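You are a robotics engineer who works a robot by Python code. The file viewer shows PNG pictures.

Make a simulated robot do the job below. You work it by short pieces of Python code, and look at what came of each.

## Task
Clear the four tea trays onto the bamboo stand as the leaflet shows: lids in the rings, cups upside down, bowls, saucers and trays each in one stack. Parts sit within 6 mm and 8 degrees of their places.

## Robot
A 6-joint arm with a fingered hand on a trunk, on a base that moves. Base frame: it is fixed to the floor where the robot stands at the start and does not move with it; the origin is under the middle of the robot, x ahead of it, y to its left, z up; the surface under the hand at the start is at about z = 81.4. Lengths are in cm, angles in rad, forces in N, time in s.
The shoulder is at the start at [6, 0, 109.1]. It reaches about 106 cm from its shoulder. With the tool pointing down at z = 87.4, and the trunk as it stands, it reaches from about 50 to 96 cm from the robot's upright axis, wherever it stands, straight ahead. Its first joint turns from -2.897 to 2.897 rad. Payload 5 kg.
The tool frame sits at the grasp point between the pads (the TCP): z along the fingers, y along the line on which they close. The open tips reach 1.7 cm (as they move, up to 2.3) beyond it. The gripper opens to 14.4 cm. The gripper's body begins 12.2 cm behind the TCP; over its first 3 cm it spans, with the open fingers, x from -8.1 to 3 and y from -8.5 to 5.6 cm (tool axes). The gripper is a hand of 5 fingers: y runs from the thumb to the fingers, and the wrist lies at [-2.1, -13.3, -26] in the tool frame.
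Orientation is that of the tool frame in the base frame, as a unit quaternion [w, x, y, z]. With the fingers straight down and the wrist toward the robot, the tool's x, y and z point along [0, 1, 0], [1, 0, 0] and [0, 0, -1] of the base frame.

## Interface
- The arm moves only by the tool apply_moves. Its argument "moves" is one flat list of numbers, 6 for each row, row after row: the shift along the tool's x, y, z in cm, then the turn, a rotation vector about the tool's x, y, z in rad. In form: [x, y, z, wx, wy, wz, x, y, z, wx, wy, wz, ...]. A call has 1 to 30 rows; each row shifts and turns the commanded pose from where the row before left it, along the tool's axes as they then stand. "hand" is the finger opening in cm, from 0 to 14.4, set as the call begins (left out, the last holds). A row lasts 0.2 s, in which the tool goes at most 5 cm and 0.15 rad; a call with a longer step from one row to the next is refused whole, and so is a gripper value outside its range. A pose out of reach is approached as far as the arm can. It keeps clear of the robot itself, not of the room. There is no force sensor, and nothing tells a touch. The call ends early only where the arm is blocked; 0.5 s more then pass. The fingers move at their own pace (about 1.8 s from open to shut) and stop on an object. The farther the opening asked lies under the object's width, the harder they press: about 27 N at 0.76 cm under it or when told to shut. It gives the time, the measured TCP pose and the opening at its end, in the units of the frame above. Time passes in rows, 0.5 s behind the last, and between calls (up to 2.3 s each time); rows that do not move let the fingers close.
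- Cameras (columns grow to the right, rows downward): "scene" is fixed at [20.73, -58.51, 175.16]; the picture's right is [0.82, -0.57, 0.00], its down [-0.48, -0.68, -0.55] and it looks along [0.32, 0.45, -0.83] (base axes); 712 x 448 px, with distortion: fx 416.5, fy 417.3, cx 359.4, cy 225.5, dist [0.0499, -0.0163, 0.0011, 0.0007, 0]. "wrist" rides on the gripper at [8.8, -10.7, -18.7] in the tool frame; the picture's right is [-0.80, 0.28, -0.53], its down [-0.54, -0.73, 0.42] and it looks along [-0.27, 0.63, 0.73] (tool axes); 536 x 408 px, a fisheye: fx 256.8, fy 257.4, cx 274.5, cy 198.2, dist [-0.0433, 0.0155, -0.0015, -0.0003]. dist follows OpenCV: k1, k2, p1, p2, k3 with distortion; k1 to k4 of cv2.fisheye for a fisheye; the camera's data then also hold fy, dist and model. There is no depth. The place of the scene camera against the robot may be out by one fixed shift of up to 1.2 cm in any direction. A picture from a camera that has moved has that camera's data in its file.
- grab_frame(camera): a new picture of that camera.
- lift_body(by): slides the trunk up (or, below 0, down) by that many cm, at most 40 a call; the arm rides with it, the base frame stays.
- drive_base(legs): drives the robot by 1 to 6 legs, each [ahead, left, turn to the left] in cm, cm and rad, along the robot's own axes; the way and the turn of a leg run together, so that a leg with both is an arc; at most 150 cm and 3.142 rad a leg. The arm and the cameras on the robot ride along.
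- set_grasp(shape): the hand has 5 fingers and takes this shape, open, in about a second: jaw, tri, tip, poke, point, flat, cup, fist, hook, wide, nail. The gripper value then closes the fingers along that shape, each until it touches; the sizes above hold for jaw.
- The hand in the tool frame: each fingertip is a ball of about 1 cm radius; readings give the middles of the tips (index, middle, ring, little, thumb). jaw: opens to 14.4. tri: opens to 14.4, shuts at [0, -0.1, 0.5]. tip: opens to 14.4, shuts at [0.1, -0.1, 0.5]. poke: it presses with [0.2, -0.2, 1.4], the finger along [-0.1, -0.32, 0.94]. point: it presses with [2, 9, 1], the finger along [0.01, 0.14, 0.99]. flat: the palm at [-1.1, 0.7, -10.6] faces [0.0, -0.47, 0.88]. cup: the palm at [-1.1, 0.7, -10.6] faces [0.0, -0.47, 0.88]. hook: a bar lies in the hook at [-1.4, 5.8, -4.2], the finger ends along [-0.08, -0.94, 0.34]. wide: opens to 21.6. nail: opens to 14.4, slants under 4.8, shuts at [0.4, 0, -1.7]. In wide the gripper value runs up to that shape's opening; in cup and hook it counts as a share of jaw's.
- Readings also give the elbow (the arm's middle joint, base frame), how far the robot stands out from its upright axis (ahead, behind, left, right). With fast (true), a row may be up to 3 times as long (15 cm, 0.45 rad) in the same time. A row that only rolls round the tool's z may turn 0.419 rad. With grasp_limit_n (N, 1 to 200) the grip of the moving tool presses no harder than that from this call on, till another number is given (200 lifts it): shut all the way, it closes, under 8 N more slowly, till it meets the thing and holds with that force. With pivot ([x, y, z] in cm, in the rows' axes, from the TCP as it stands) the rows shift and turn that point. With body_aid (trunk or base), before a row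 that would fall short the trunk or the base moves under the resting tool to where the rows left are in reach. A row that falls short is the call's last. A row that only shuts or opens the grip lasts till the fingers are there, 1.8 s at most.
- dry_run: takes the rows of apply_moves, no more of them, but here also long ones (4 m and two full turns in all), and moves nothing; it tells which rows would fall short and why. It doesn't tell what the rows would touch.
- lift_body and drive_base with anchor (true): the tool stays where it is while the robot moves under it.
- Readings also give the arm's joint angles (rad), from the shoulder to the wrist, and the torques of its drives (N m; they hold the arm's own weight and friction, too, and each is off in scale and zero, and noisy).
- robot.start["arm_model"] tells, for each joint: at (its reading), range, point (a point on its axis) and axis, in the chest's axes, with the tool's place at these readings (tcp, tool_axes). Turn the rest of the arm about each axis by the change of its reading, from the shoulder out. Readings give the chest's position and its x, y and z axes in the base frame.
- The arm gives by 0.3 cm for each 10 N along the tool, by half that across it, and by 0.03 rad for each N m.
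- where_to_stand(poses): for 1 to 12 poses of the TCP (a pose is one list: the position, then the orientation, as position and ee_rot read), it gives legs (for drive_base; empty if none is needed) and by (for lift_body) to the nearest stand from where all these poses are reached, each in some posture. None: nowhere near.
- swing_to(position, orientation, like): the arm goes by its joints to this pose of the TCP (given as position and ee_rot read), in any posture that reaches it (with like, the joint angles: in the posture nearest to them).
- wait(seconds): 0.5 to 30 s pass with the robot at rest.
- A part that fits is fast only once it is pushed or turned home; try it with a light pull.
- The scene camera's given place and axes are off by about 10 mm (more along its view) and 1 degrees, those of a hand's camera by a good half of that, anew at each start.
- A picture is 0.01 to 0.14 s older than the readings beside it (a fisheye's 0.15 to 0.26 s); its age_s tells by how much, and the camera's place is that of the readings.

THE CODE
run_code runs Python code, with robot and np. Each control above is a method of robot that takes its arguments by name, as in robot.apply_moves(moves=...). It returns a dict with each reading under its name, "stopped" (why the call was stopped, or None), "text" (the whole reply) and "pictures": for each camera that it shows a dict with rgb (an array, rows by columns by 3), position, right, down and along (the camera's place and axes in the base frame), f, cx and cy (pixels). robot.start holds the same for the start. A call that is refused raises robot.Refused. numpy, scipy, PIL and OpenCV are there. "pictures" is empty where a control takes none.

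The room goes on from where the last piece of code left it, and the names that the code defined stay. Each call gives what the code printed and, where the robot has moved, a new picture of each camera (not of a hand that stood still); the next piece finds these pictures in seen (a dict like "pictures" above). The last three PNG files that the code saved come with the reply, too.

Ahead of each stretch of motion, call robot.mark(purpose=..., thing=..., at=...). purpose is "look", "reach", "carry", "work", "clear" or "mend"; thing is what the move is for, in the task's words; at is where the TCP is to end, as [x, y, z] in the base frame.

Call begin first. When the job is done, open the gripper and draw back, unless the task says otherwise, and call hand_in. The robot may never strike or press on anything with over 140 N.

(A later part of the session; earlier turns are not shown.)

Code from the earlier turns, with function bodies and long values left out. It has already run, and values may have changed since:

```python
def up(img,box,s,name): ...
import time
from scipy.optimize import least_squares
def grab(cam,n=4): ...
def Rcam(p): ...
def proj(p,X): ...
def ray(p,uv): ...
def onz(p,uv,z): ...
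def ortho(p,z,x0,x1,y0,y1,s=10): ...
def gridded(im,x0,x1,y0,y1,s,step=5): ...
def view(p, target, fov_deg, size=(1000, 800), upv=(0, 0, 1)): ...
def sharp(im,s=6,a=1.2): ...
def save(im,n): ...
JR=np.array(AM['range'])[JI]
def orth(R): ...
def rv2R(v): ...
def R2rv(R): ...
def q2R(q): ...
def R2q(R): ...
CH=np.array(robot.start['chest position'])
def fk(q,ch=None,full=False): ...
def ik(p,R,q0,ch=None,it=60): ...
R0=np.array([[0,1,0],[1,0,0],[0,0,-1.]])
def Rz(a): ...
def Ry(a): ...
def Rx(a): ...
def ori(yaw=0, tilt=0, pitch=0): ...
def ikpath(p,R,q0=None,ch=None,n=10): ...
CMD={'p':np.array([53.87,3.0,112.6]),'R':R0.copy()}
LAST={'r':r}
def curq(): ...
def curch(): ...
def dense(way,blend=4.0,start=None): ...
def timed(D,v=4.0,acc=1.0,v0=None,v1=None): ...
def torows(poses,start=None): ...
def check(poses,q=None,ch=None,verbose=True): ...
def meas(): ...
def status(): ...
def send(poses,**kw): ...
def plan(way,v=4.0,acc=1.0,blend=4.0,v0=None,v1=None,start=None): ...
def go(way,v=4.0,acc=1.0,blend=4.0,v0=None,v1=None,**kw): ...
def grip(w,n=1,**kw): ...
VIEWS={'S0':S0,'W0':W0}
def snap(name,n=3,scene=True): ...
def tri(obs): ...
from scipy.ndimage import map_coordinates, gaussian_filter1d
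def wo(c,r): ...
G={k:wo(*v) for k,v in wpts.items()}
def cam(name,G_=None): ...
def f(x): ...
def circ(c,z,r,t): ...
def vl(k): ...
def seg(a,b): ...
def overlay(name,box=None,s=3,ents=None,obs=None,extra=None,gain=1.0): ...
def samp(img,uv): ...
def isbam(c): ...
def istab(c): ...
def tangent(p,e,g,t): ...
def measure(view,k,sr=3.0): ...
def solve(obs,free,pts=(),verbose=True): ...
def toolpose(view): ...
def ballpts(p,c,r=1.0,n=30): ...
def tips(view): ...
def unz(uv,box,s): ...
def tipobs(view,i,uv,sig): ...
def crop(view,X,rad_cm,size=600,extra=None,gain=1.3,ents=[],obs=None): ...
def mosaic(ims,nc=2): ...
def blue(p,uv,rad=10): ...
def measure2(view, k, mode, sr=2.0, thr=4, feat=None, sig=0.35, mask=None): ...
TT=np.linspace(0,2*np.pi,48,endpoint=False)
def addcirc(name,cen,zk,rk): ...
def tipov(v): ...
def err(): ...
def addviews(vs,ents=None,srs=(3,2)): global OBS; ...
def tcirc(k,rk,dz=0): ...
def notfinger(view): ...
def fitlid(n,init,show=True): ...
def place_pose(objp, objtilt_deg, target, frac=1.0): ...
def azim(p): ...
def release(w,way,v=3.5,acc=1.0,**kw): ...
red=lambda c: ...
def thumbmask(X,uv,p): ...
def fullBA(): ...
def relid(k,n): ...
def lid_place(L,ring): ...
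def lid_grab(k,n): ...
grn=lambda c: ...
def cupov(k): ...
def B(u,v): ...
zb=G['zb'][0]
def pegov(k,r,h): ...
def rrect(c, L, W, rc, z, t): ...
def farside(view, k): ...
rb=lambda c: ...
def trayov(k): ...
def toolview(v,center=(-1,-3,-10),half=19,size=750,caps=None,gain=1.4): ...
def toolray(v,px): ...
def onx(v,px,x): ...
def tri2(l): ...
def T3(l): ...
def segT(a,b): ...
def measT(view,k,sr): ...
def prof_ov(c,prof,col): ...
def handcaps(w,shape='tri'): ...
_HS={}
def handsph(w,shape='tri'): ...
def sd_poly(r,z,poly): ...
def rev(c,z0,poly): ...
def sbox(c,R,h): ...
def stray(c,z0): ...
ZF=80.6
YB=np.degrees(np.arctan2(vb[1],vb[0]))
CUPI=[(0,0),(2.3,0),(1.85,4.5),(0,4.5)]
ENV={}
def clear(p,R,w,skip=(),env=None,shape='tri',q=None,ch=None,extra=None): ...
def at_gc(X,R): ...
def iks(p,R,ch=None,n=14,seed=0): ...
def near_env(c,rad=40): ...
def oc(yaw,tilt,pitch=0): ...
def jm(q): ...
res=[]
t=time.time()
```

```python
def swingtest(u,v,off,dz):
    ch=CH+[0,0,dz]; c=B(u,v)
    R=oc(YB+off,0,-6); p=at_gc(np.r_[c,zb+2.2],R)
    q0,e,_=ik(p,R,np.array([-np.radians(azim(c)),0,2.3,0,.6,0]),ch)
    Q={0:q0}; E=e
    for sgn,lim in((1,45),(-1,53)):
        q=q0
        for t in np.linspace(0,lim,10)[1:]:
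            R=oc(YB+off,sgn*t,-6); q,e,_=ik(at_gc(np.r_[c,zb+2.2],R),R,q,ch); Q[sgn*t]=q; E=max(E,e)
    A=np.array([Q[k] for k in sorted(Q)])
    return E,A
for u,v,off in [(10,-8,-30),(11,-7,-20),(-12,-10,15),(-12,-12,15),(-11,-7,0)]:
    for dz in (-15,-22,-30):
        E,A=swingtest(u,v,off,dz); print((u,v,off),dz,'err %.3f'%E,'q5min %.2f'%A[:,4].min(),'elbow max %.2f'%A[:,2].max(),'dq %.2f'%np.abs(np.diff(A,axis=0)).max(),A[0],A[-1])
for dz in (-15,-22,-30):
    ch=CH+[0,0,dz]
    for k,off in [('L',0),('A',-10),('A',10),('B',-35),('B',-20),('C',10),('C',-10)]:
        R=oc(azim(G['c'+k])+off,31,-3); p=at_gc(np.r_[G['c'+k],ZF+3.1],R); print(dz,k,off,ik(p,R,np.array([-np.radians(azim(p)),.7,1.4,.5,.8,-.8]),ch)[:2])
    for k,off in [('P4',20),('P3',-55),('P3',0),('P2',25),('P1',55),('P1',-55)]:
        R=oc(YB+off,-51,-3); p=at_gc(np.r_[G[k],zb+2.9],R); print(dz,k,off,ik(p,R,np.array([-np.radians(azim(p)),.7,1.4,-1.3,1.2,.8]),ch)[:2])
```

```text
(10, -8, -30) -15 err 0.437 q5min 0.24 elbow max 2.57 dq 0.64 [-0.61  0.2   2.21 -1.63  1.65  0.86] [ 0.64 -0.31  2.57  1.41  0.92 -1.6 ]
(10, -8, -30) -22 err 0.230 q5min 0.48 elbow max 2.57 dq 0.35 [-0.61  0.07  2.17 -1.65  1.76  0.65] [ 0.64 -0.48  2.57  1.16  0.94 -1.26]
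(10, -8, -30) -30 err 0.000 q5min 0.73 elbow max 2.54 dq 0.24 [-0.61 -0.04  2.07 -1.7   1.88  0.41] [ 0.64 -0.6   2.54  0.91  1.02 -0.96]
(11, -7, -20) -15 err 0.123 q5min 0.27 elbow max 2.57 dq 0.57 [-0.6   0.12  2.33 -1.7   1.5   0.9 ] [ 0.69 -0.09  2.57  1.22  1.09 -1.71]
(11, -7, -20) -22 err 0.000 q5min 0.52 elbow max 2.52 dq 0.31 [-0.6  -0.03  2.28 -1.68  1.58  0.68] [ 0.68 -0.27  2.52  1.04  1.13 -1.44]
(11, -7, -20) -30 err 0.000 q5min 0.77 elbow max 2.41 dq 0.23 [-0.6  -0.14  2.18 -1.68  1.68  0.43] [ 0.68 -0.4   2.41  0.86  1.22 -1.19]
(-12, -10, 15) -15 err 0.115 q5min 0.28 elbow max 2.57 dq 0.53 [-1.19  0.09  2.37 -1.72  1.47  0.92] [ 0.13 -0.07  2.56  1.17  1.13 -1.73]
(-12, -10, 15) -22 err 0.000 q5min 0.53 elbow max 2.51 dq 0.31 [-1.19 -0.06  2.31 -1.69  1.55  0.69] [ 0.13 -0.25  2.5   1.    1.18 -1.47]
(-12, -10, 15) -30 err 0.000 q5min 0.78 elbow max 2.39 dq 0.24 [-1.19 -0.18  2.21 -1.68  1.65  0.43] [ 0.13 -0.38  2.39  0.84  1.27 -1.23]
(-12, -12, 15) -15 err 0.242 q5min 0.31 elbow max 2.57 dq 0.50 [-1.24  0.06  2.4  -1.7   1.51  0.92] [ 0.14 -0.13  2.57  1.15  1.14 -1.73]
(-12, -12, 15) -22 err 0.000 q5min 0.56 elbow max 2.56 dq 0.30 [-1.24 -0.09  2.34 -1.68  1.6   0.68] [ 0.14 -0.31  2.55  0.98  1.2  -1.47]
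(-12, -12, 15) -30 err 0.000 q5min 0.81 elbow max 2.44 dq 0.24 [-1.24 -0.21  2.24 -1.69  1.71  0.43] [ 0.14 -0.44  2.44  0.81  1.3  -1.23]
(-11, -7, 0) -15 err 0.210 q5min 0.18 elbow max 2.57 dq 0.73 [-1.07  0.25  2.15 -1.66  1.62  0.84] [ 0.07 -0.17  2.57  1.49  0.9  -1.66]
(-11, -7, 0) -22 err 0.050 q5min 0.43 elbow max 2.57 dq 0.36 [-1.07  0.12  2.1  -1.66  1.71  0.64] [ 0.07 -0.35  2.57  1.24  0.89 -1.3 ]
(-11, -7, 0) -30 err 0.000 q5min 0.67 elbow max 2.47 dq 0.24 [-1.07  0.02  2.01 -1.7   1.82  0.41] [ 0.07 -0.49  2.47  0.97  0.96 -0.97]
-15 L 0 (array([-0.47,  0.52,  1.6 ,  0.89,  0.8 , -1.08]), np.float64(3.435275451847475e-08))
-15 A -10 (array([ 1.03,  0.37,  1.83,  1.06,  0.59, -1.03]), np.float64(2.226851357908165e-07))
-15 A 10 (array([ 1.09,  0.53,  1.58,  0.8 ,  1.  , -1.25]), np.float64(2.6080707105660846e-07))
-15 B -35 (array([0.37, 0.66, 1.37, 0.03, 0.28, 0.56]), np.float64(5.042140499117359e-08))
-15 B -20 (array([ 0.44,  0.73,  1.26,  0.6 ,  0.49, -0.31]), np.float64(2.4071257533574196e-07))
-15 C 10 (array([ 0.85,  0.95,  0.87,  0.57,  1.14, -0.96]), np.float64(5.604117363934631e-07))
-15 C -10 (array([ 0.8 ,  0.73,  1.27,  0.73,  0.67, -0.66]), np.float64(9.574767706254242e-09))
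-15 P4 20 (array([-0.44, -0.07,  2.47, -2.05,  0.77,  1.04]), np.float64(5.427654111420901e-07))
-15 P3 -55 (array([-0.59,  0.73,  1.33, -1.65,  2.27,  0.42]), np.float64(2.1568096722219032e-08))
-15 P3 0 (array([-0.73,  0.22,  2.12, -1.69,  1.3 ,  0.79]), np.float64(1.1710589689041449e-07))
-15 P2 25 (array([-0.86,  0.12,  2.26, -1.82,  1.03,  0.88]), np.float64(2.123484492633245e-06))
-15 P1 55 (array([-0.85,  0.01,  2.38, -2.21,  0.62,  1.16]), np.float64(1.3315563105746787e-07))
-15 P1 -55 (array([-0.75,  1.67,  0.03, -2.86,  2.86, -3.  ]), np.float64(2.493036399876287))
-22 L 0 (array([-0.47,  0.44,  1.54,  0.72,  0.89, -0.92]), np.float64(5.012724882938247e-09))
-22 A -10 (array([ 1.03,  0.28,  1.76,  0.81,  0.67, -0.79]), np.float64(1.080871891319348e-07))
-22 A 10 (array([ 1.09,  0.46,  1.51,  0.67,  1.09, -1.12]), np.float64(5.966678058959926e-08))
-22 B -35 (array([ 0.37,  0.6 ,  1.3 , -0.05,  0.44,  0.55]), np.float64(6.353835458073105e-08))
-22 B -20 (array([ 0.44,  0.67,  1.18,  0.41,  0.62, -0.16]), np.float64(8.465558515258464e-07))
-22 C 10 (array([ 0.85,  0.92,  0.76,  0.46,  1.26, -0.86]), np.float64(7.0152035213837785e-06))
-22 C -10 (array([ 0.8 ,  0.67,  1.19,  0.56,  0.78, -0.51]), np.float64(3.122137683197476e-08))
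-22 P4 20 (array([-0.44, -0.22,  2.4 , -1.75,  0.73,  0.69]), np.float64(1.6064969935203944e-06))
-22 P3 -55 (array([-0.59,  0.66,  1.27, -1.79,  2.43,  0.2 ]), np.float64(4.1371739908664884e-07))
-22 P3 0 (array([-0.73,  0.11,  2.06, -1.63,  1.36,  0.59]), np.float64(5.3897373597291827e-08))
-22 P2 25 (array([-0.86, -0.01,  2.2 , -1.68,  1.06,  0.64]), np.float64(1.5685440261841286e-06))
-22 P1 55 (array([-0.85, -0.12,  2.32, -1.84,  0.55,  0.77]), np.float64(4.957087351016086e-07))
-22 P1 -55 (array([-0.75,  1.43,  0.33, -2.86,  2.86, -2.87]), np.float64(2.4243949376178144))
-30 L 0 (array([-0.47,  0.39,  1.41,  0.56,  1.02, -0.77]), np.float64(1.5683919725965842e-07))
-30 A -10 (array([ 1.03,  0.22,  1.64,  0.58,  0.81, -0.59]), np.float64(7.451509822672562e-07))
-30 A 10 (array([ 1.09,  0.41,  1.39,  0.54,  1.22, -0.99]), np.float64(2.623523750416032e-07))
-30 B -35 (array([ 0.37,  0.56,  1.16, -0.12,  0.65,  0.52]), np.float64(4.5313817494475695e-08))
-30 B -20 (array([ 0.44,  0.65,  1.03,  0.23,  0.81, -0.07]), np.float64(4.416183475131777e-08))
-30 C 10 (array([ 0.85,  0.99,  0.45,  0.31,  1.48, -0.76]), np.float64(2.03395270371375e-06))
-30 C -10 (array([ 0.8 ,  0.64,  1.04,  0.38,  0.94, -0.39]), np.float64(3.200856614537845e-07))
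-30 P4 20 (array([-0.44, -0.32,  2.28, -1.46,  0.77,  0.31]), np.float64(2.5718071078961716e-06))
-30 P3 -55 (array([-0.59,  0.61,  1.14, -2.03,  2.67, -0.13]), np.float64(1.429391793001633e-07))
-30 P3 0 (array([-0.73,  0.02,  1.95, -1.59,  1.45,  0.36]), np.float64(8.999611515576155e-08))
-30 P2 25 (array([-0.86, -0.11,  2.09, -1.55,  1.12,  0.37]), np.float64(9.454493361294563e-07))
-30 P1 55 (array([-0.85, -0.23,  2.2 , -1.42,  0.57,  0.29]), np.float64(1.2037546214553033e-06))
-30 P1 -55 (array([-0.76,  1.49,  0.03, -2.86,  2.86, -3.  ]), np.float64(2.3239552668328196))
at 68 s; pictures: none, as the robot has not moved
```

```python
def clear_all(p,R,w,skip=(),env=None,thr=1.0,shape='tri'):
    P,r,N=handsph(w,shape); X=p+P@R.T; out=[]
    for k,f in (env or ENV).items():
        if k in skip: continue
        d=f(X)-r; i=np.argmin(d)
        if d[i]<thr: out.append((round(float(d[i]),2),k,N[i]))
    return sorted(out)
for i,offs in [(4,range(5,50,8)),(3,range(-12,25,4)),(2,range(10,50,8)),(1,range(42,75,6))]:
    k='P%d'%i; env=near_env(G[k])
    for j in range(i+1,5): env['cup%d'%j]=rev(G['P%d'%j],zb,CUPI)
    for off in offs:
        R=oc(YB+off,-51,-4); p=at_gc(np.r_[G[k],zb+3.0],R)
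        print(k,off,clear_all(p,R,5.2,[k,'board'],env,1.3),'|',clear_all(p,R,3.8,[k,'board'],env,1.0))
for u,v,off in [(10,-7.5,-25),(10.5,-7,-25),(10,-8,-22),(11,-6.5,-25),(10,-6.5,-22),(10,-9,-25),(-12,-10.5,15),(-11.5,-10,18)]:
    out=[]
    for tilt,pitch,h,du in [(-53,-7,2.15,0),(-25,-6,2.3,.4),(20,-6,2.3,1.1),(45,-6,2.05,1.5)]:
        R=oc(YB+off,tilt,pitch); p=at_gc(np.r_[B(u,v),zb+h]-du*Rz(YB+off)[:,1],R); out+=clear_all(p,R,6.2,['board'],thr=1.6)
    print(u,v,off,sorted(out)[:4])
```

```text
P4 5 [(0.6, 'lid4', 'index')] | [(0.86, 'lid4', 'index')]
P4 13 [(0.76, 'lid4', 'index'), (1.27, 'T3', 'thumb')] | []
P4 21 [(0.56, 'T3', 'thumb'), (0.99, 'lid4', 'index')] | [(0.76, 'T3', 'thumb')]
P4 29 [(0.32, 'T3', 'thumb'), (1.27, 'lid4', 'index')] | [(0.45, 'T3', 'thumb')]
P4 37 [(0.57, 'T3', 'thumb')] | [(0.59, 'T3', 'thumb')]
P4 45 [(1.07, 'T3', 'thumb')] | []
P3 -12 [(-0.54, 'lid3', 'index')] | [(-0.0, 'lid3', 'index')]
P3 -8 [(-0.34, 'lid3', 'index'), (0.26, 'T6', 'camera'), (1.08, 'T2', 'thumb')] | [(0.23, 'lid3', 'index'), (0.26, 'T6', 'camera'), (0.87, 'T2', 'thumb')]
P3 -4 [(-0.05, 'lid3', 'index'), (0.01, 'T6', 'camera'), (0.84, 'T2', 'thumb')] | [(0.01, 'T6', 'camera'), (0.48, 'lid3', 'index'), (0.66, 'T2', 'thumb')]
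P3 0 [(0.3, 'lid3', 'index'), (0.46, 'T6', 'camera'), (0.6, 'T2', 'thumb')] | [(0.45, 'T2', 'thumb'), (0.46, 'T6', 'camera'), (0.77, 'lid3', 'index')]
P3 4 [(0.36, 'T2', 'thumb'), (0.59, 'lid3', 'index')] | [(0.24, 'T2', 'thumb'), (0.84, 'lid3', 'index')]
P3 8 [(0.11, 'T2', 'thumb'), (0.65, 'lid3', 'index')] | [(0.03, 'T2', 'thumb'), (0.92, 'lid3', 'index')]
P3 12 [(-0.13, 'T2', 'thumb'), (0.25, 'T5', 'camera'), (0.74, 'lid3', 'index')] | [(-0.18, 'T2', 'thumb'), (0.25, 'T5', 'camera')]
P3 16 [(-0.38, 'T2', 'thumb'), (0.01, 'T5', 'camera'), (0.84, 'lid3', 'index')] | [(-0.39, 'T2', 'thumb'), (0.01, 'T5', 'camera')]
P3 20 [(-0.62, 'T2', 'thumb'), (0.54, 'T5', 'camera'), (0.96, 'lid3', 'index')] | [(-0.59, 'T2', 'thumb'), (0.54, 'T5', 'camera')]
P3 24 [(-0.86, 'T2', 'thumb'), (1.1, 'lid3', 'index')] | [(-0.77, 'T2', 'thumb')]
P2 10 [(0.68, 'lid2', 'index')] | [(0.96, 'lid2', 'index')]
P2 18 [(0.89, 'lid2', 'index')] | []
P2 26 [(1.16, 'lid2', 'index')] | []
P2 34 [] | []
P2 42 [] | []
P1 42 [(0.63, 'T1', 'thumb')] | [(0.07, 'T1', 'thumb')]
P1 48 [(0.93, 'T1', 'thumb')] | [(0.37, 'T1', 'thumb')]
P1 54 [(1.24, 'T1', 'thumb')] | [(0.68, 'T1', 'thumb')]
P1 60 [] | [(0.99, 'T1', 'thumb')]
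P1 66 [] | []
P1 72 [] | []
10 -7.5 -25 [(0.61, 'RB', 'middle'), (1.24, 'P4', 'index'), (1.35, 'RB', 'middle')]
10.5 -7 -25 [(0.37, 'RB', 'middle'), (1.03, 'RB', 'middle'), (1.21, 'P4', 'index')]
10 -8 -22 [(0.71, 'RB', 'middle'), (0.97, 'T4', 'thumb'), (1.44, 'P4', 'index'), (1.48, 'RB', 'middle')]
11 -6.5 -25 [(0.14, 'RB', 'middle'), (0.81, 'RB', 'middle'), (1.19, 'T3', 'thumb'), (1.29, 'P4', 'index')]
10 -6.5 -22 [(0.59, 'RB', 'little'), (0.64, 'P4', 'index'), (1.53, 'RB', 'middle'), (1.6, 'T2', 'palm')]
10 -9 -25 [(0.38, 'T4', 'thumb'), (0.7, 'RB', 'middle'), (1.53, 'RB', 'middle')]
-12 -10.5 15 [(0.34, 'T3', 'palm')]
-11.5 -10 18 [(0.5, 'T3', 'palm')]
at 68 s; pictures: none, as the robot has not moved
```

```python
ch28=CH+[0,0,-28]
for i in (4,3,2,1):
    k='P%d'%i; env=near_env(G[k])
    for j in range(i+1,5): env['cup%d'%j]=rev(G['P%d'%j],zb,CUPI)
    q=np.array([-np.radians(azim(G[k]))-.3,-.3,2.2,-1.3,.7,.3])
    for off in range(36,108,8):
        R=oc(YB+off,-51,-4); p=at_gc(np.r_[G[k],zb+3.0],R)
        for j in range(3): q,e,_=ik(p,R,q,ch28)
        print(k,off,clear_all(p,R,5.2,[k,'board'],env,1.3),'|',clear_all(p,R,3.8,[k,'board'],env,1.0),q,round(e,3))
```

```text
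P4 36 [(0.51, 'T3', 'thumb')] | [(0.55, 'T3', 'thumb')] [-0.25 -0.44  2.43 -1.32  0.28  0.23] 0.0
P4 44 [(1.0, 'T3', 'thumb')] | [(0.96, 'T3', 'thumb')] [-0.13 -0.47  2.45 -0.06  0.09 -1.04] 0.0
P4 52 [(1.05, 'P3', 'index')] | [] [-0.01 -0.48  2.45  1.14  0.29 -2.46] 0.0
P4 60 [(0.58, 'T2', 'index'), (0.7, 'P3', 'index')] | [(0.45, 'T2', 'index'), (0.9, 'P3', 'index')] [ 0.12 -0.45  2.43  1.18  0.55 -2.75] 0.0
P4 68 [(-0.12, 'T2', 'index'), (0.61, 'P3', 'index')] | [(-0.28, 'T2', 'index'), (0.93, 'P3', 'index')] [ 0.22 -0.39  2.39  1.12  0.8  -2.95] 0.0
P4 76 [(-0.85, 'T2', 'index'), (0.82, 'P3', 'index')] | [(-1.06, 'T2', 'index')] [ 0.3  -0.32  2.34  1.02  1.03 -3.  ] 0.106
P4 84 [(-1.49, 'T2', 'index'), (1.24, 'P3', 'index')] | [(-1.16, 'T2', 'index')] [ 0.36 -0.24  2.26  0.91  1.24 -3.  ] 0.248
P4 92 [(-0.6, 'T2', 'index')] | [(-0.26, 'T2', 'index')] [ 0.4  -0.16  2.18  0.8   1.42 -3.  ] 0.377
P4 100 [(0.09, 'T2', 'middle')] | [(0.42, 'T2', 'middle')] [ 0.42 -0.07  2.09  0.68  1.59 -3.  ] 0.498
P3 36 [(-1.19, 'T2', 'thumb')] | [(-1.26, 'T2', 'thumb')] [-0.56 -0.36  2.37 -1.51  0.59  0.4 ] 0.0
P3 44 [(-0.85, 'T2', 'thumb')] | [(-1.34, 'T2', 'thumb')] [-0.46 -0.42  2.41 -1.4   0.35  0.3 ] 0.0
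P3 52 [(-0.46, 'T2', 'thumb'), (1.07, 'P2', 'index')] | [(-1.02, 'T2', 'thumb')] [-0.35 -0.46  2.44 -0.81  0.12 -0.27] 0.0
P3 60 [(-0.06, 'T2', 'thumb'), (0.73, 'P2', 'index')] | [(-0.61, 'T2', 'thumb'), (0.93, 'P2', 'index')] [-0.22 -0.47  2.45  1.06  0.21 -2.31] 0.0
P3 68 [(0.4, 'T2', 'thumb'), (0.66, 'P2', 'index')] | [(-0.16, 'T2', 'thumb'), (0.97, 'P2', 'index')] [-0.1  -0.45  2.43  1.19  0.47 -2.69] 0.0
P3 76 [(0.87, 'P2', 'index'), (0.87, 'T2', 'thumb')] | [(0.33, 'T2', 'thumb')] [ 0.01 -0.41  2.4   1.14  0.73 -2.89] 0.0
P3 84 [(1.29, 'P2', 'index')] | [(0.81, 'T2', 'thumb')] [ 0.1  -0.34  2.35  1.05  0.96 -3.  ] 0.061
P3 92 [(0.97, 'cup4', 'thumb')] | [] [ 0.17 -0.26  2.28  0.95  1.18 -3.  ] 0.208
P3 100 [(0.42, 'cup4', 'thumb')] | [(0.98, 'cup4', 'thumb')] [ 0.21 -0.18  2.2   0.83  1.37 -3.  ] 0.339
P2 36 [] | [] [-0.8  -0.21  2.24 -1.57  0.84  0.46] 0.0
P2 44 [] | [] [-0.74 -0.29  2.31 -1.54  0.63  0.44] 0.0
P2 52 [(0.92, 'T1', 'index'), (1.05, 'P1', 'index')] | [(0.87, 'T1', 'index')] [-0.65 -0.35  2.36 -1.47  0.4   0.38] 0.0
P2 60 [(0.27, 'T1', 'index'), (0.7, 'P1', 'index')] | [(0.24, 'T1', 'index'), (0.9, 'P1', 'index')] [-0.55 -0.4   2.39 -1.19  0.16  0.11] 0.0
P2 68 [(-0.34, 'T1', 'index'), (0.61, 'P1', 'index')] | [(-0.31, 'T1', 'index'), (0.93, 'P1', 'index')] [-0.43 -0.41  2.41  1.02  0.14 -2.2 ] 0.0
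P2 76 [(-0.73, 'T1', 'index'), (0.82, 'P1', 'index')] | [(-0.55, 'T1', 'index')] [-0.31 -0.4   2.4   1.23  0.39 -2.66] 0.0
P2 84 [(-0.13, 'T1', 'index'), (1.24, 'P1', 'index')] | [(0.08, 'T1', 'index')] [-0.21 -0.37  2.37  1.19  0.65 -2.86] 0.0
P2 92 [(0.83, 'T1', 'index'), (1.03, 'cup3', 'thumb')] | [] [-0.11 -0.31  2.32  1.1   0.89 -3.  ] 0.023
P2 100 [(0.47, 'cup3', 'thumb')] | [] [-0.04 -0.23  2.26  0.99  1.1  -3.  ] 0.166
P1 36 [(0.34, 'T1', 'thumb'), (1.05, 'T6', 'thumb')] | [(-0.22, 'T1', 'thumb')] [-0.98 -0.03  2.07 -1.59  1.02  0.46] 0.0
P1 44 [(0.73, 'T1', 'thumb')] | [(0.17, 'T1', 'thumb')] [-0.94 -0.12  2.15 -1.58  0.83  0.46] 0.0
P1 52 [(1.13, 'T1', 'thumb')] | [(0.58, 'T1', 'thumb')] [-0.88 -0.19  2.22 -1.56  0.63  0.46] 0.0
P1 60 [] | [(0.99, 'T1', 'thumb')] [-0.8  -0.25  2.27 -1.52  0.4   0.43] 0.0
P1 68 [] | [] [-0.71 -0.29  2.31 -1.37  0.17  0.3 ] 0.0
P1 76 [] | [] [-0.6  -0.31  2.33 -1.97 -0.1   0.92] 0.0
P1 84 [] | [] [-0.5  -0.3   2.32 -1.66 -0.35  0.63] 0.0
P1 92 [(0.98, 'cup2', 'thumb')] | [] [-0.4  -0.27  2.3  -1.6  -0.59  0.58] 0.0
P1 100 [(0.43, 'cup2', 'thumb')] | [(0.99, 'cup2', 'thumb')] [-0.31 -0.22  2.25 -1.57 -0.82  0.56] 0.0
at 68 s; pictures: none, as the robot has not moved
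```

```python
def pathclear(poses,Q,w,skip=(),extra=None,ch=None,shape='tri',hskip=()):
    out=[]
    for (p,R),q in zip(poses,Q[1:]):
        out.append(clear(p,R,w,skip,q=q,ch=curch() if ch is None else ch,shape=shape))
    print('clear',[o[0] for o in out],min(out))
    if extra is not None:
        o2=[]
        for p,R in poses:
            X=p+extra[0]@R.T; o2.append(min((round(float((f(X)-extra[1]).min()),2),k) for k,f in ENV.items() if k not in skip and k not in hskip))
        print('held ',[o[0] for o in o2],min(o2))
    return min(out)
kc='cA'
Rg=oc(azim(G[kc])-10,31,-3); pg=at_gc(np.r_[G[kc],ZF+3.05],Rg)
robot.mark(purpose='reach',thing='cup',at=pg.tolist())
r=robot.lift_body(by=-28,anchor=True); LAST['r']=r; print(r['text']); status()
```

```text
time: 72.6
position: [64.28, 2.04, 93.34]
ee_rot: [0.023, 0.866, 0.499, 0.014]
opening: 4.19
shape: tri
fingertips: [[1.3, 3.06, 0.55], [-1.18, 3.12, 0.5], [-3.57, -1.02, -7.93], [-5.1, -1.12, -8.78], [-0.01, -3.24, 0.4]]
joint angles: [-0.166, -0.002, 0.0, 1.616, -0.827, 1.19, 0.524]
joint torques: [1.25, -15.22, -1.28, -12.45, -1.38, -2.4, -0.09]
elbow: [10.02, 0.69, 116.78]
trunk travel left (down, up): [-22.0, 37.0]
robot x, y, heading: [0.22, -0.12, -0.003]
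stands out: [71.4, 31.9, 31.9, 31.9]
chest position: [0.03, 0.06, 81.25]
chest axes: [[1.0, 0.0, -0.0008], [0.0, 1.0, -0.0005], [0.0008, 0.0005, 1.0]]
t 72.6 pos [64.28  2.04 93.34] err [-0.09  0.11  0.18] roterr deg [ 0.02 -0.11 -0.1 ] open 4.19 stopped None ch [0.03, 0.06, 81.25]
  tips [[1.3, 3.06, 0.55], [-1.18, 3.12, 0.5], [-3.57, -1.02, -7.93], [-5.1, -1.12, -8.78], [-0.01, -3.24, 0.4]] q [-0.166, -0.002, 0.0, 1.616, -0.827, 1.19, 0.524] tau [1.25, -15.22, -1.28, -12.45, -1.38, -2.4, -0.09]
at 73 s; pictures: scene, wrist
```

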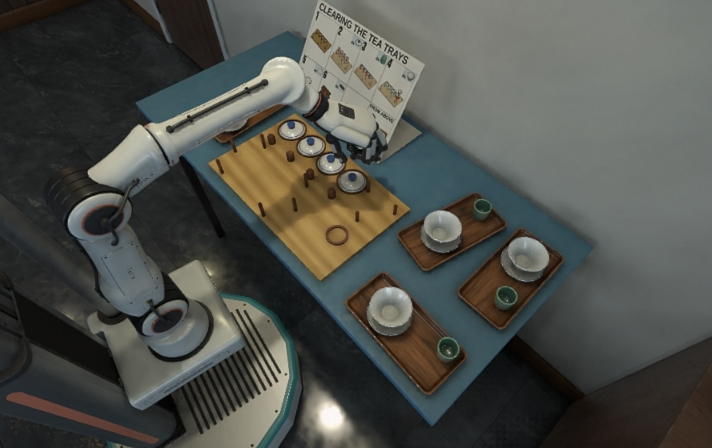

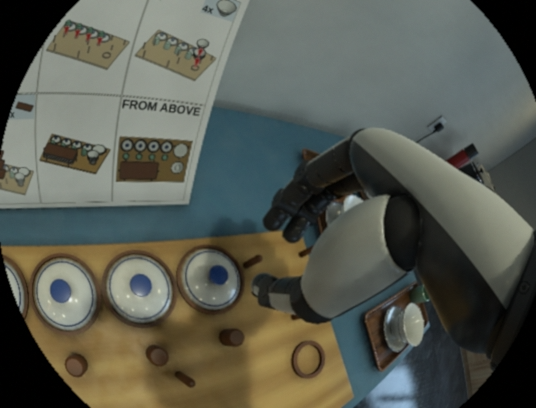

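```python
def gosafe(way,w,v=4.0,acc=1.0,blend=4.0,v0=None,v1=None,skip=(),extra=None,hskip=(),minc=0.15,dry=False,shape='tri',**kw):
    poses=plan(way,v,acc,blend,v0,v1)
    Q,e,dq,marg=check(poses)
    c=pathclear(poses,Q,w,skip,extra,shape=shape,hskip=hskip)
    if dry: return poses,Q
    assert e<0.01 and dq.max()<0.35 and c[0]>minc,'bad path'
    return send(poses,**kw)
gosafe([((59,-28,94),oc(-45,15,-3),12),(pg+[0,0,9],Rg,4),(pg+[0,0,4.0],Rg)],6.0,v=4.5,acc=1.1,hand=6.0)
snap('20')
def recup(k,n,thr=3):
    old=G[k].copy()
    def m(X,uv,p):
        c=samp(p['f32'],uv[None]+np.array([[0,0],[2,0],[-2,0],[0,2],[0,-2]])).mean(0); return c[1]>c[0]*1.1 and c[1]>c[2]*1.05
    for sr in (3,1.5):
        o=measure2('W'+n,k+'_rim','bright',sr,thr,feat=grn,mask=m); solve([o],[k],verbose=sr<2)
    print(k,old,'->',G[k]); return o
o=recup('cA','20')
def handov(v,w=None,shape='tri'):
    pt,Rt=toolpose(v); p=cam(v); w=VIEWS[v]['state']['opening'] if w is None else w; ex=[]
    for n,a,ra,b,rb_ in handcaps(w,shape):
        for c,r_ in ((a,ra),(b,rb_)):
            X=pt+Rt@c
            if np.linalg.norm(X-p['position'])>r_+6: ex.append((ballpts(p,X,r_,int(12+8*r_)),(255,0,255)))
    return ex
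save(mosaic([crop('S20',meas()[0]+[0,0,6],17,700,handov('S20'),ents=['cA_rim']),crop('W20',np.r_[G['cA'],85],8,700,tipov('W20')+cupov('cA'),ents=['cA_rim'],obs=[o],gain=1.6)]),'a.png')
```

```text
rows 16 err 0.000 min|q5| 0.84 dq [0.11 0.06 0.05 0.13 0.06 0.11] margin [1.84 1.36 0.83 2.04 1.67 2.45] qend [ 1.03  0.21  1.61  0.54  0.84 -0.55]
clear [6.64, 6.81, 7.48, 6.73, 6.66, 7.5, 7.11, 7.82, 7.15, 5.58, 5.21, 5.25, 6.16, 4.23, 2.52, 1.82] (1.82, 'cA', 'middle')
t 76.8 pos [ 53.57 -47.43  88.3 ] err [-0.06  0.05  0.18] roterr deg [-0.12 -0.01 -0.03] open 5.93 stopped None ch [0.13, 0.03, 81.12]
  tips [[1.14, 3.94, 0.56], [-1.21, 4.04, 0.6], [-3.57, -1.02, -7.93], [-5.1, -1.12, -8.78], [0.02, -4.05, 0.41]] q [1.028, 0.202, 0.0, 1.616, 0.536, 0.845, -0.55] tau [0.94, -21.14, -0.45, -11.94, 1.32, -1.13, -0.2]
W20 44 rms 0.39; 
cA [ 53.87 -47.34] -> [ 53.96 -47.35]
at 77 s; pictures: scene, wrist, a.png
```

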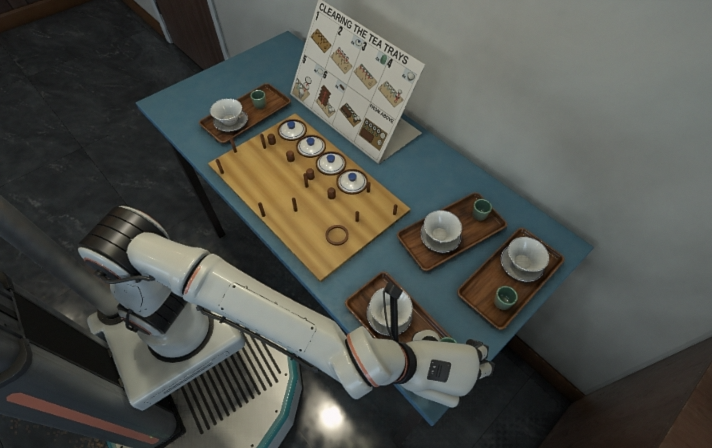

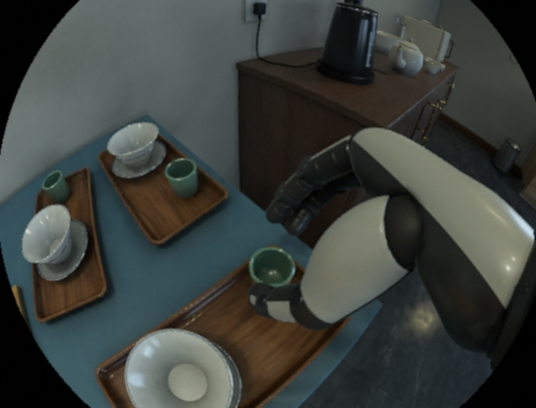

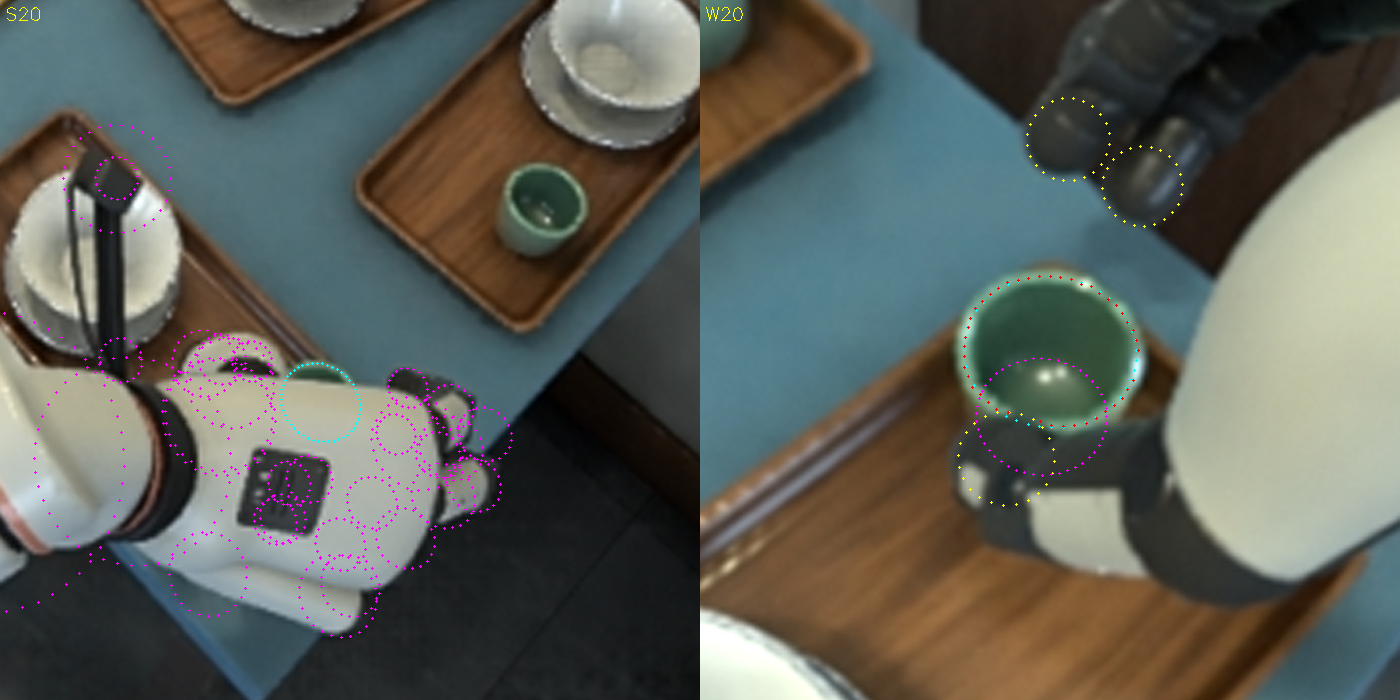

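```python
_old=handcaps
def handcaps(w,shape='tri'):
    C=[]
    for n,a,ra,b,rb_ in _old(w,shape):
        a=a.copy();b=b.copy()
        if n=='index':
            for c in (a,b): c[0]=np.interp(-c[2],[-.6,.7,4.4,9.5],[1.25,1.4,1.8,1.8])
        if n=='camera' and ra>2: ra=rb_=1.9; a[:]=b[:]=(9.3,-11.7,-19.7)
        C.append((n,a,ra,b,rb_))
    return C
_HS.clear()
pg=at_gc(np.r_[G['cA'],ZF+3.05],Rg)
go([(pg-err()*[.8,.3,1],Rg)],v=2,acc=.6)
snap('21',2)
grip(0.0,1,grasp_limit_n=12)
snap('22')
save(mosaic([crop(v,np.r_[G['cA'],84],7,700,tipov(v)+cupov('cA'),ents=['cA_rim'],gain=1.6) for v in ['W21','W22']]),'a.png')
```

```text
rows 5 err 0.000 min|q5| 0.77 dq [0.   0.01 0.02 0.03 0.03 0.03] margin [1.83 1.67 0.89 2.22 2.02 2.37] qend [ 1.03  0.24  1.68  0.64  0.77 -0.63]
t 78.1 pos [ 53.69 -47.4   84.07] err [-0.07  0.11  0.13] roterr deg [-0.12 -0.01 -0.03] open 5.93 stopped None ch [0.13, 0.02, 81.12]
  tips [[1.14, 3.94, 0.56], [-1.21, 4.04, 0.6], [-3.57, -1.02, -7.93], [-5.1, -1.12, -8.78], [0.02, -4.05, 0.41]] q [1.026, 0.23, 0.0, 1.684, 0.641, 0.766, -0.632] tau [0.69, -21.56, -0.51, -12.24, 1.41, -1.01, -0.25]
t 79.4 pos [ 53.68 -47.42  84.12] err [-0.08  0.09  0.18] roterr deg [-0.12 -0.01 -0.03] open 3.68 stopped None ch [0.13, 0.03, 81.12]
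  tips [[1.22, 2.64, 0.64], [-1.22, 2.45, 0.63], [-3.57, -1.02, -7.93], [-5.1, -1.12, -8.78], [-0.02, -3.41, 0.4]] q [1.026, 0.229, 0.0, 1.684, 0.639, 0.764, -0.63] tau [0.5, -20.57, -0.22, -12.76, 1.38, -0.84, -0.31]
at 79 s; pictures: scene, wrist, a.png
```

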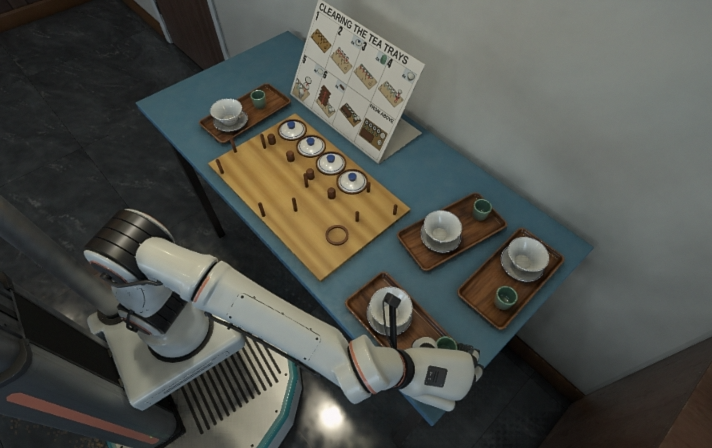

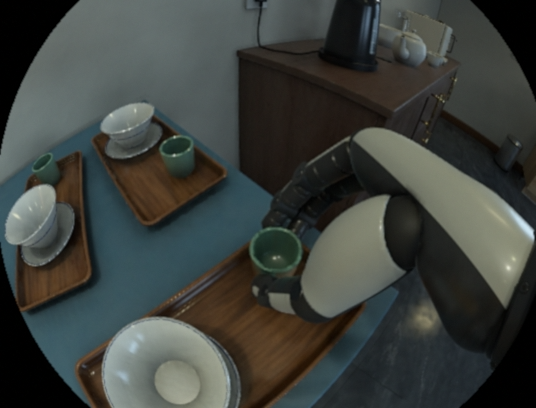

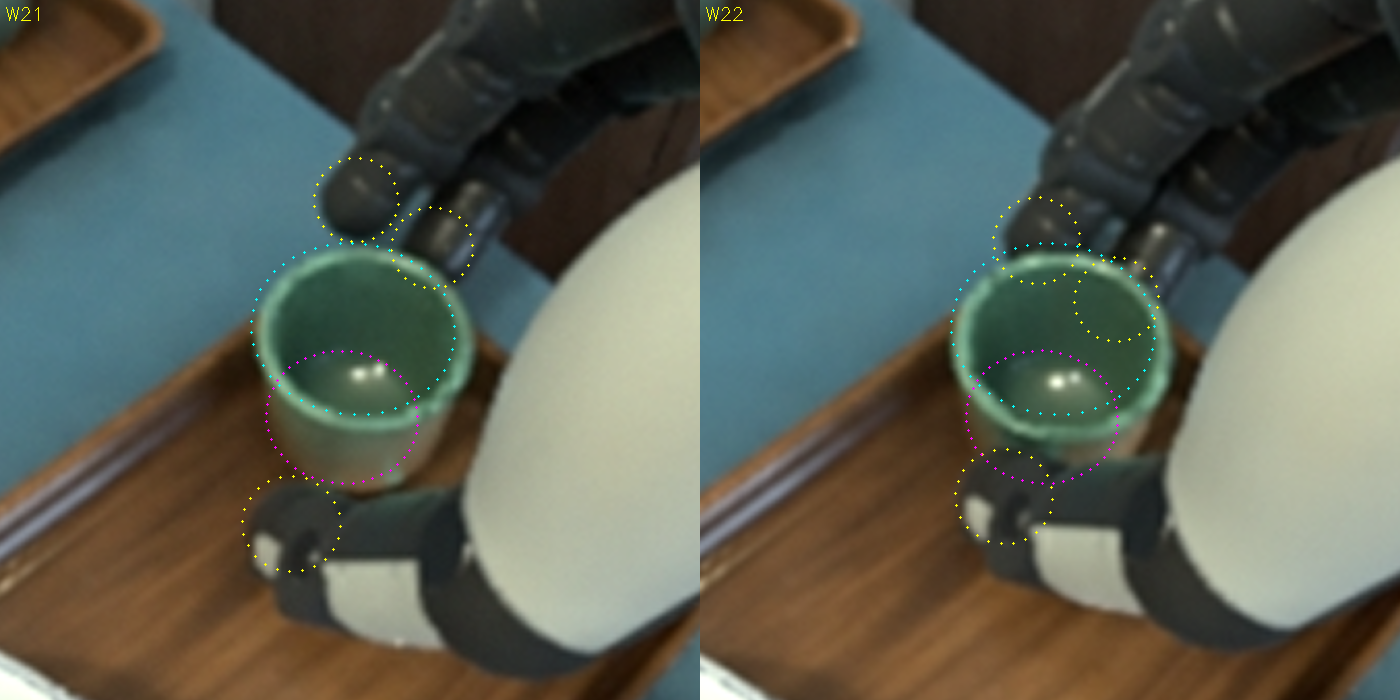

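```python
from scipy.spatial import ConvexHull
CH_=4.5
CUPS=[(1.72,0.0),(1.88,.2),(2.3,4.38),(2.22,4.5)]
def greenf(c): return c[...,1]-np.maximum(c[...,0],c[...,2])
def frame_from_axis(a):
    a=np.array(a,float); a/=np.linalg.norm(a); e=np.cross([1,0,0] if abs(a[0])<.8 else [0,1,0],a); e/=np.linalg.norm(e); return np.c_[e,np.cross(a,e),a]
def occl(view,p,X,shape='tri',pad=.15):
    pt,Rt=toolpose(view); P,r,N=handsph(VIEWS[view]['state']['opening'],shape); C=pt+P@Rt.T
    tp=tips(view); C=np.r_[C,tp]; r=np.r_[r,np.ones(5)]
    keep=np.array([not(n=='camera' and view[0]=='W') for n in N]+[True]*5); C=C[keep]; r=r[keep]
    o=p['position']; d=X-o; L=np.linalg.norm(d,axis=1); d=d/L[:,None]
    tt=d@(C-o).T; dd=np.sqrt(np.maximum(((C-o)**2).sum(1)[None]-tt**2,0))
    return ((dd<r+pad)&(tt<L[:,None]+.3)&(tt>0)).any(1)
def silh(p,c,F,prof,step=1.5):
    th=np.linspace(0,2*np.pi,72,endpoint=False)
    Lc=np.concatenate([np.c_[r*np.cos(th),r*np.sin(th),np.full(72,z)] for r,z in prof])
    uv=proj(p,c+Lc@F.T); h=ConvexHull(uv).vertices; out=[]
    for a,b in zip(h,np.roll(h,-1)):
        n=max(1,int(np.linalg.norm(uv[b]-uv[a])/step)); d=uv[b]-uv[a]; nr=np.array([d[1],-d[0]])/np.linalg.norm(d)
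        for s in (np.arange(n)+.5)/n: out.append(np.r_[Lc[a]*(1-s)+Lc[b]*s,nr])
    out=np.array(out); return out[:,:3],out[:,3:]
def fitcup(views,c,a,rimviews=(),contact=None,prior=(.5,8),srs=(4,2.5,1.5),show='a.png',extra=None):
    # c base centre, a axis from base to rim
    c0=np.array(c,float); F0=frame_from_axis(a); x=np.zeros(5)
    def pose(x):
        F=F0@rv2R([np.radians(x[3]),np.radians(x[4]),0]); mid=c0+F0[:,2]*2.25+x[:3]; return mid-F[:,2]*2.25,F
    for sr in srs:
        c,F=pose(x); M=[]
        for v in views:
            p=cam(v); sr_=sr if v[0]=='W' else min(sr,2); Lc,nr=silh(p,c,F,CUPS,1.5 if v[0]=='W' else .8); X=c+Lc@F.T; uv=proj(p,X); oc_=occl(v,p,X)
            s=np.arange(-sr_-4,sr_+4.01,.25); m=np.abs(s)<=sr_; keep=[];U=[]
            for i in range(len(X)):
                if oc_[i]: continue
                col=samp(p['f32'],uv[i]+s[:,None]*nr[i]); I=greenf(col); g=-gaussian_filter1d(I,3.5,order=1)*4; j=np.where(m)[0][np.argmax(g[m])]
                if abs(s[j])>sr_-.3 or g[j]<1.5 or I[max(j-10,0)]<2 or I[min(j+10,len(s)-1)]>3: continue
                # locate by the whole colour change
                dc=col[min(j+8,len(s)-1)]-col[max(j-8,0)]; g2=gaussian_filter1d(col@dc,3,order=1); jj=max(j-5,0)+np.argmax(g2[max(j-5,0):j+6])
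                keep.append(i);U.append(uv[i]+s[jj]*nr[i])
            if keep: M.append((p,Lc[keep],np.array(U),nr[keep],.7 if v[0]=='W' else .6,v))
        for v in rimviews:
            p=cam(v); Lc=circ((0,0),4.45,2.15,TT); X=c+Lc@F.T; uv=proj(p,X); d=np.roll(uv,-1,0)-np.roll(uv,1,0); nr=np.c_[d[:,1],-d[:,0]]/np.linalg.norm(d,axis=1)[:,None]; oc_=occl(v,p,X)
            s=np.arange(-sr-5,sr+5.01,.125); m=np.abs(s)<=sr; keep=[];U=[]
            for i in range(len(X)):
                if oc_[i]: continue
                col=samp(p['f32'],uv[i]+s[:,None]*nr[i]); g=-gaussian_filter1d(col[:,1],7,order=2,truncate=6)*64; j=np.where(m)[0][np.argmax(g[m])]
                if abs(s[j])>sr-.2 or g[j]<3 or greenf(col[j])<0: continue
                keep.append(i);U.append(uv[i]+s[j]*nr[i])
            if keep: M.append((p,Lc[keep],np.array(U),nr[keep],.5,v))
        def res(x):
            c,F=pose(x); out=[x[:3]/prior[0],x[3:]/prior[1]]
            for p,Lc,U,nr,sg,v in M:
                e=((proj(p,c+Lc@F.T)-U)*nr).sum(1)/sg; out.append(np.sign(e)*np.sqrt(np.log1p(e*e))*.7)
            if contact is not None:
                l=(contact-c)@F; out.append((np.hypot(l[:,0],l[:,1])-(1.86+.1*l[:,2])-.97)/.1)
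            return np.concatenate(out)
        s_=least_squares(res,x); x=s_.x
    c,F=pose(x); sd=np.sqrt(np.diag(np.linalg.inv(s_.jac.T@s_.jac)))
    print('cup base',c,'axis',F[:,2].round(3),'dx',x,'sd',sd,'n',[(m[5],len(m[1])) for m in M])
    if show:
        ims=[]
        for v in views:
            ex=[(c+silh(cam(v),c,F,CUPS,1.5 if v[0]=='W' else .8)[0]@F.T,(0,255,255))]+tipov(v)+(extra or [])
            ims.append(crop(v,c+F[:,2]*2.25,7,650,ex,gain=1.7,obs=[dict(view=m[5],uv=m[2]) for m in M]))
        save(mosaic(ims,min(2,len(ims))),show)
    return c,F[:,2]
def intool(view,c,a):
    pt,Rt=toolpose(view); return Rt.T@(c-pt),Rt.T@a
c,a=fitcup(['W21'],np.r_[G['cA'],ZF],[0,0,1],['W21'],show='b.png')
c,a=fitcup(['W22'],np.r_[G['cA'],ZF],[0,0,1],['W22'],contact=tips('W22')[[0,1,4]])
print(intool('W22',c,a))
```

```text
cup base [ 53.69 -47.51  80.45] axis [0.   0.01 1.  ] dx [-0.27 -0.14 -0.15 -0.05 -0.45] sd [0.06 0.08 0.1  0.8  1.13] n [('W21', 51), ('W21', 48)]
cup base [ 53.5  -47.17  80.72] axis [-0.01 -0.01  1.  ] dx [-0.48  0.16  0.12  0.72  0.41] sd [0.05 0.05 0.07 1.09 1.02] n [('W22', 44), ('W22', 48)]
(array([-1.74, -0.49,  2.89]), array([ 0.5 ,  0.05, -0.86]))
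at 79 s; pictures: b.png, a.png
```

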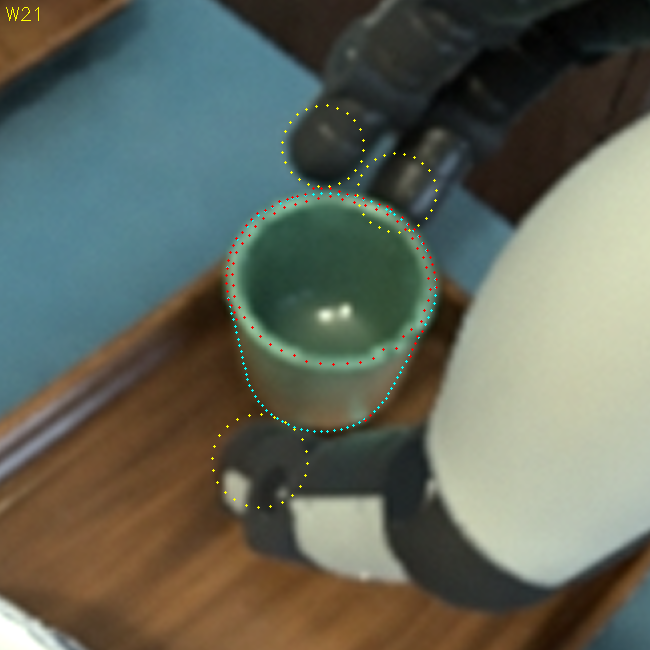

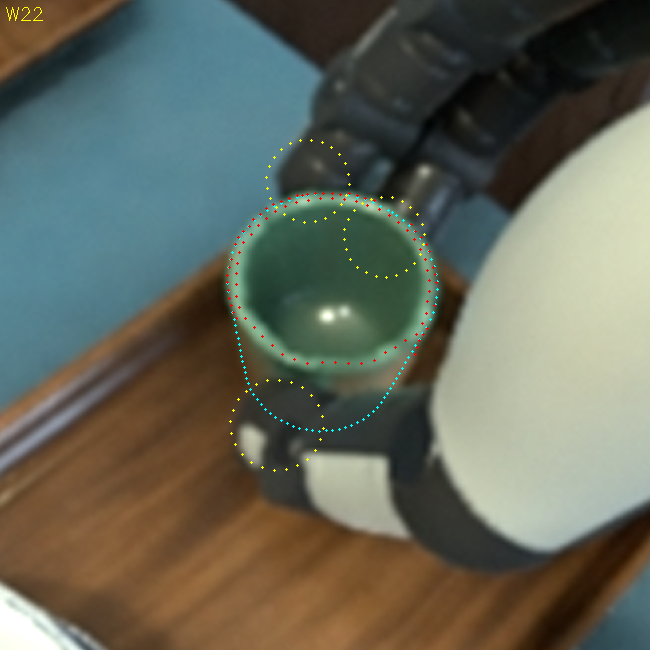

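```python
from scipy.optimize import brentq
def cupsph(ct,at):
    F=frame_from_axis(at); P=np.concatenate([circ((0,0),z,r,TT[::4]) for r,z in [(1.85,.05),(2.08,2.25),(2.3,4.45)]]); return ct+P@F.T,np.zeros(len(P))
def lay_pose(ct,at,uv,off,pitch=-7,gap=0.0):
    t=brentq(lambda t:(oc(YB+off,t,pitch)@at)[2]-np.sin(np.radians(5.7)),-80,-20); R=oc(YB+off,t,pitch)
    mid=ct+at*3.05; p=np.r_[B(*uv),zb+2.165*np.cos(np.radians(5.7))+gap]-R@mid
    return p,R,t
ct,at=intool('W22',c,a)
LAY=((10,-7.9),-24)
pl,Rl,t=lay_pose(ct,at,*LAY); print(pl,t,clear_all(pl,Rl,3.7,thr=2))
robot.mark(purpose='carry',thing='cup',at=pl.tolist())
way=[(CMD['p']+[0,0,8],None,4),((51,-22,94),oc(-35,-10,-5),12),(pl+[0,0,8],Rl,4),(pl+[0,0,1.6],Rl)]
gosafe(way,3.7,v=4,acc=.8,skip=['cA'],extra=cupsph(ct,at))
del ENV['cA']
snap('23')
pm,Rm=meas()
c,a=fitcup(['W23','S23'],pm+Rm@ct,Rm@at,['W23'],contact=tips('W23')[[0,1,4]])
print(intool('W23',c,a))
save(crop('S23',pm+[0,8,4],20,1000,handov('S23')),'b.png')
```

```text
[46.73 -0.44 83.63] -54.5121750862493 [(0.17, 'board', 'index'), (0.46, 'P4', 'index'), (1.18, 'T2', 'palm'), (1.52, 'table', 'index'), (1.77, 'T3', 'thumb')]
rows 20 err 0.000 min|q5| 0.76 dq [0.17 0.09 0.07 0.24 0.15 0.13] margin [1.84 1.14 0.41 1.12 1.01 2.37] qend [-0.63 -0.08  2.15 -1.72  1.79  0.46]
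clear [0.8, 2.22, 4.44, 6.22, 4.73, 4.22, 4.49, 4.77, 5.62, 6.57, 8.68, 9.88, 9.15, 7.71, 7.46, 5.68, 3.4, 2.18, 1.79, 1.77] (0.8, 'yA', 'middle')
held  [0.62, 1.79, 3.43, 6.04, 4.46, 2.52, 2.57, 2.82, 3.38, 5.16, 7.69, 8.39, 8.2, 7.57, 7.51, 5.43, 3.0, 2.79, 2.26, 1.61] (0.62, 'yA')
t 84.4 pos [46.44 -0.36 85.48] err [-0.29  0.08  0.25] roterr deg [-0.1   0.08 -0.02] open 3.46 stopped None ch [0.13, 0.07, 81.16]
  tips [[1.13, 2.63, 0.63], [-1.27, 2.46, 0.57], [-3.49, -0.58, -9.3], [-5.15, -0.81, -10.08], [-0.14, -3.12, 0.4]] q [-0.634, -0.08, 0.0, 2.15, -1.723, 1.798, 0.449] tau [1.36, -12.07, -1.11, -9.58, -2.45, -0.36, 0.12]
cup base [45.36 -3.12 84.46] axis [0.3  0.93 0.21] dx [ 0.27  0.31 -0.44  0.6   6.85] sd [0.03 0.04 0.05 0.85 1.36] n [('W23', 27), ('S23', 93), ('W23', 17)]
(array([-0.91, -0.38,  2.98]), array([ 0.39,  0.06, -0.92]))
at 84 s; pictures: scene, wrist, a.png, b.png
```

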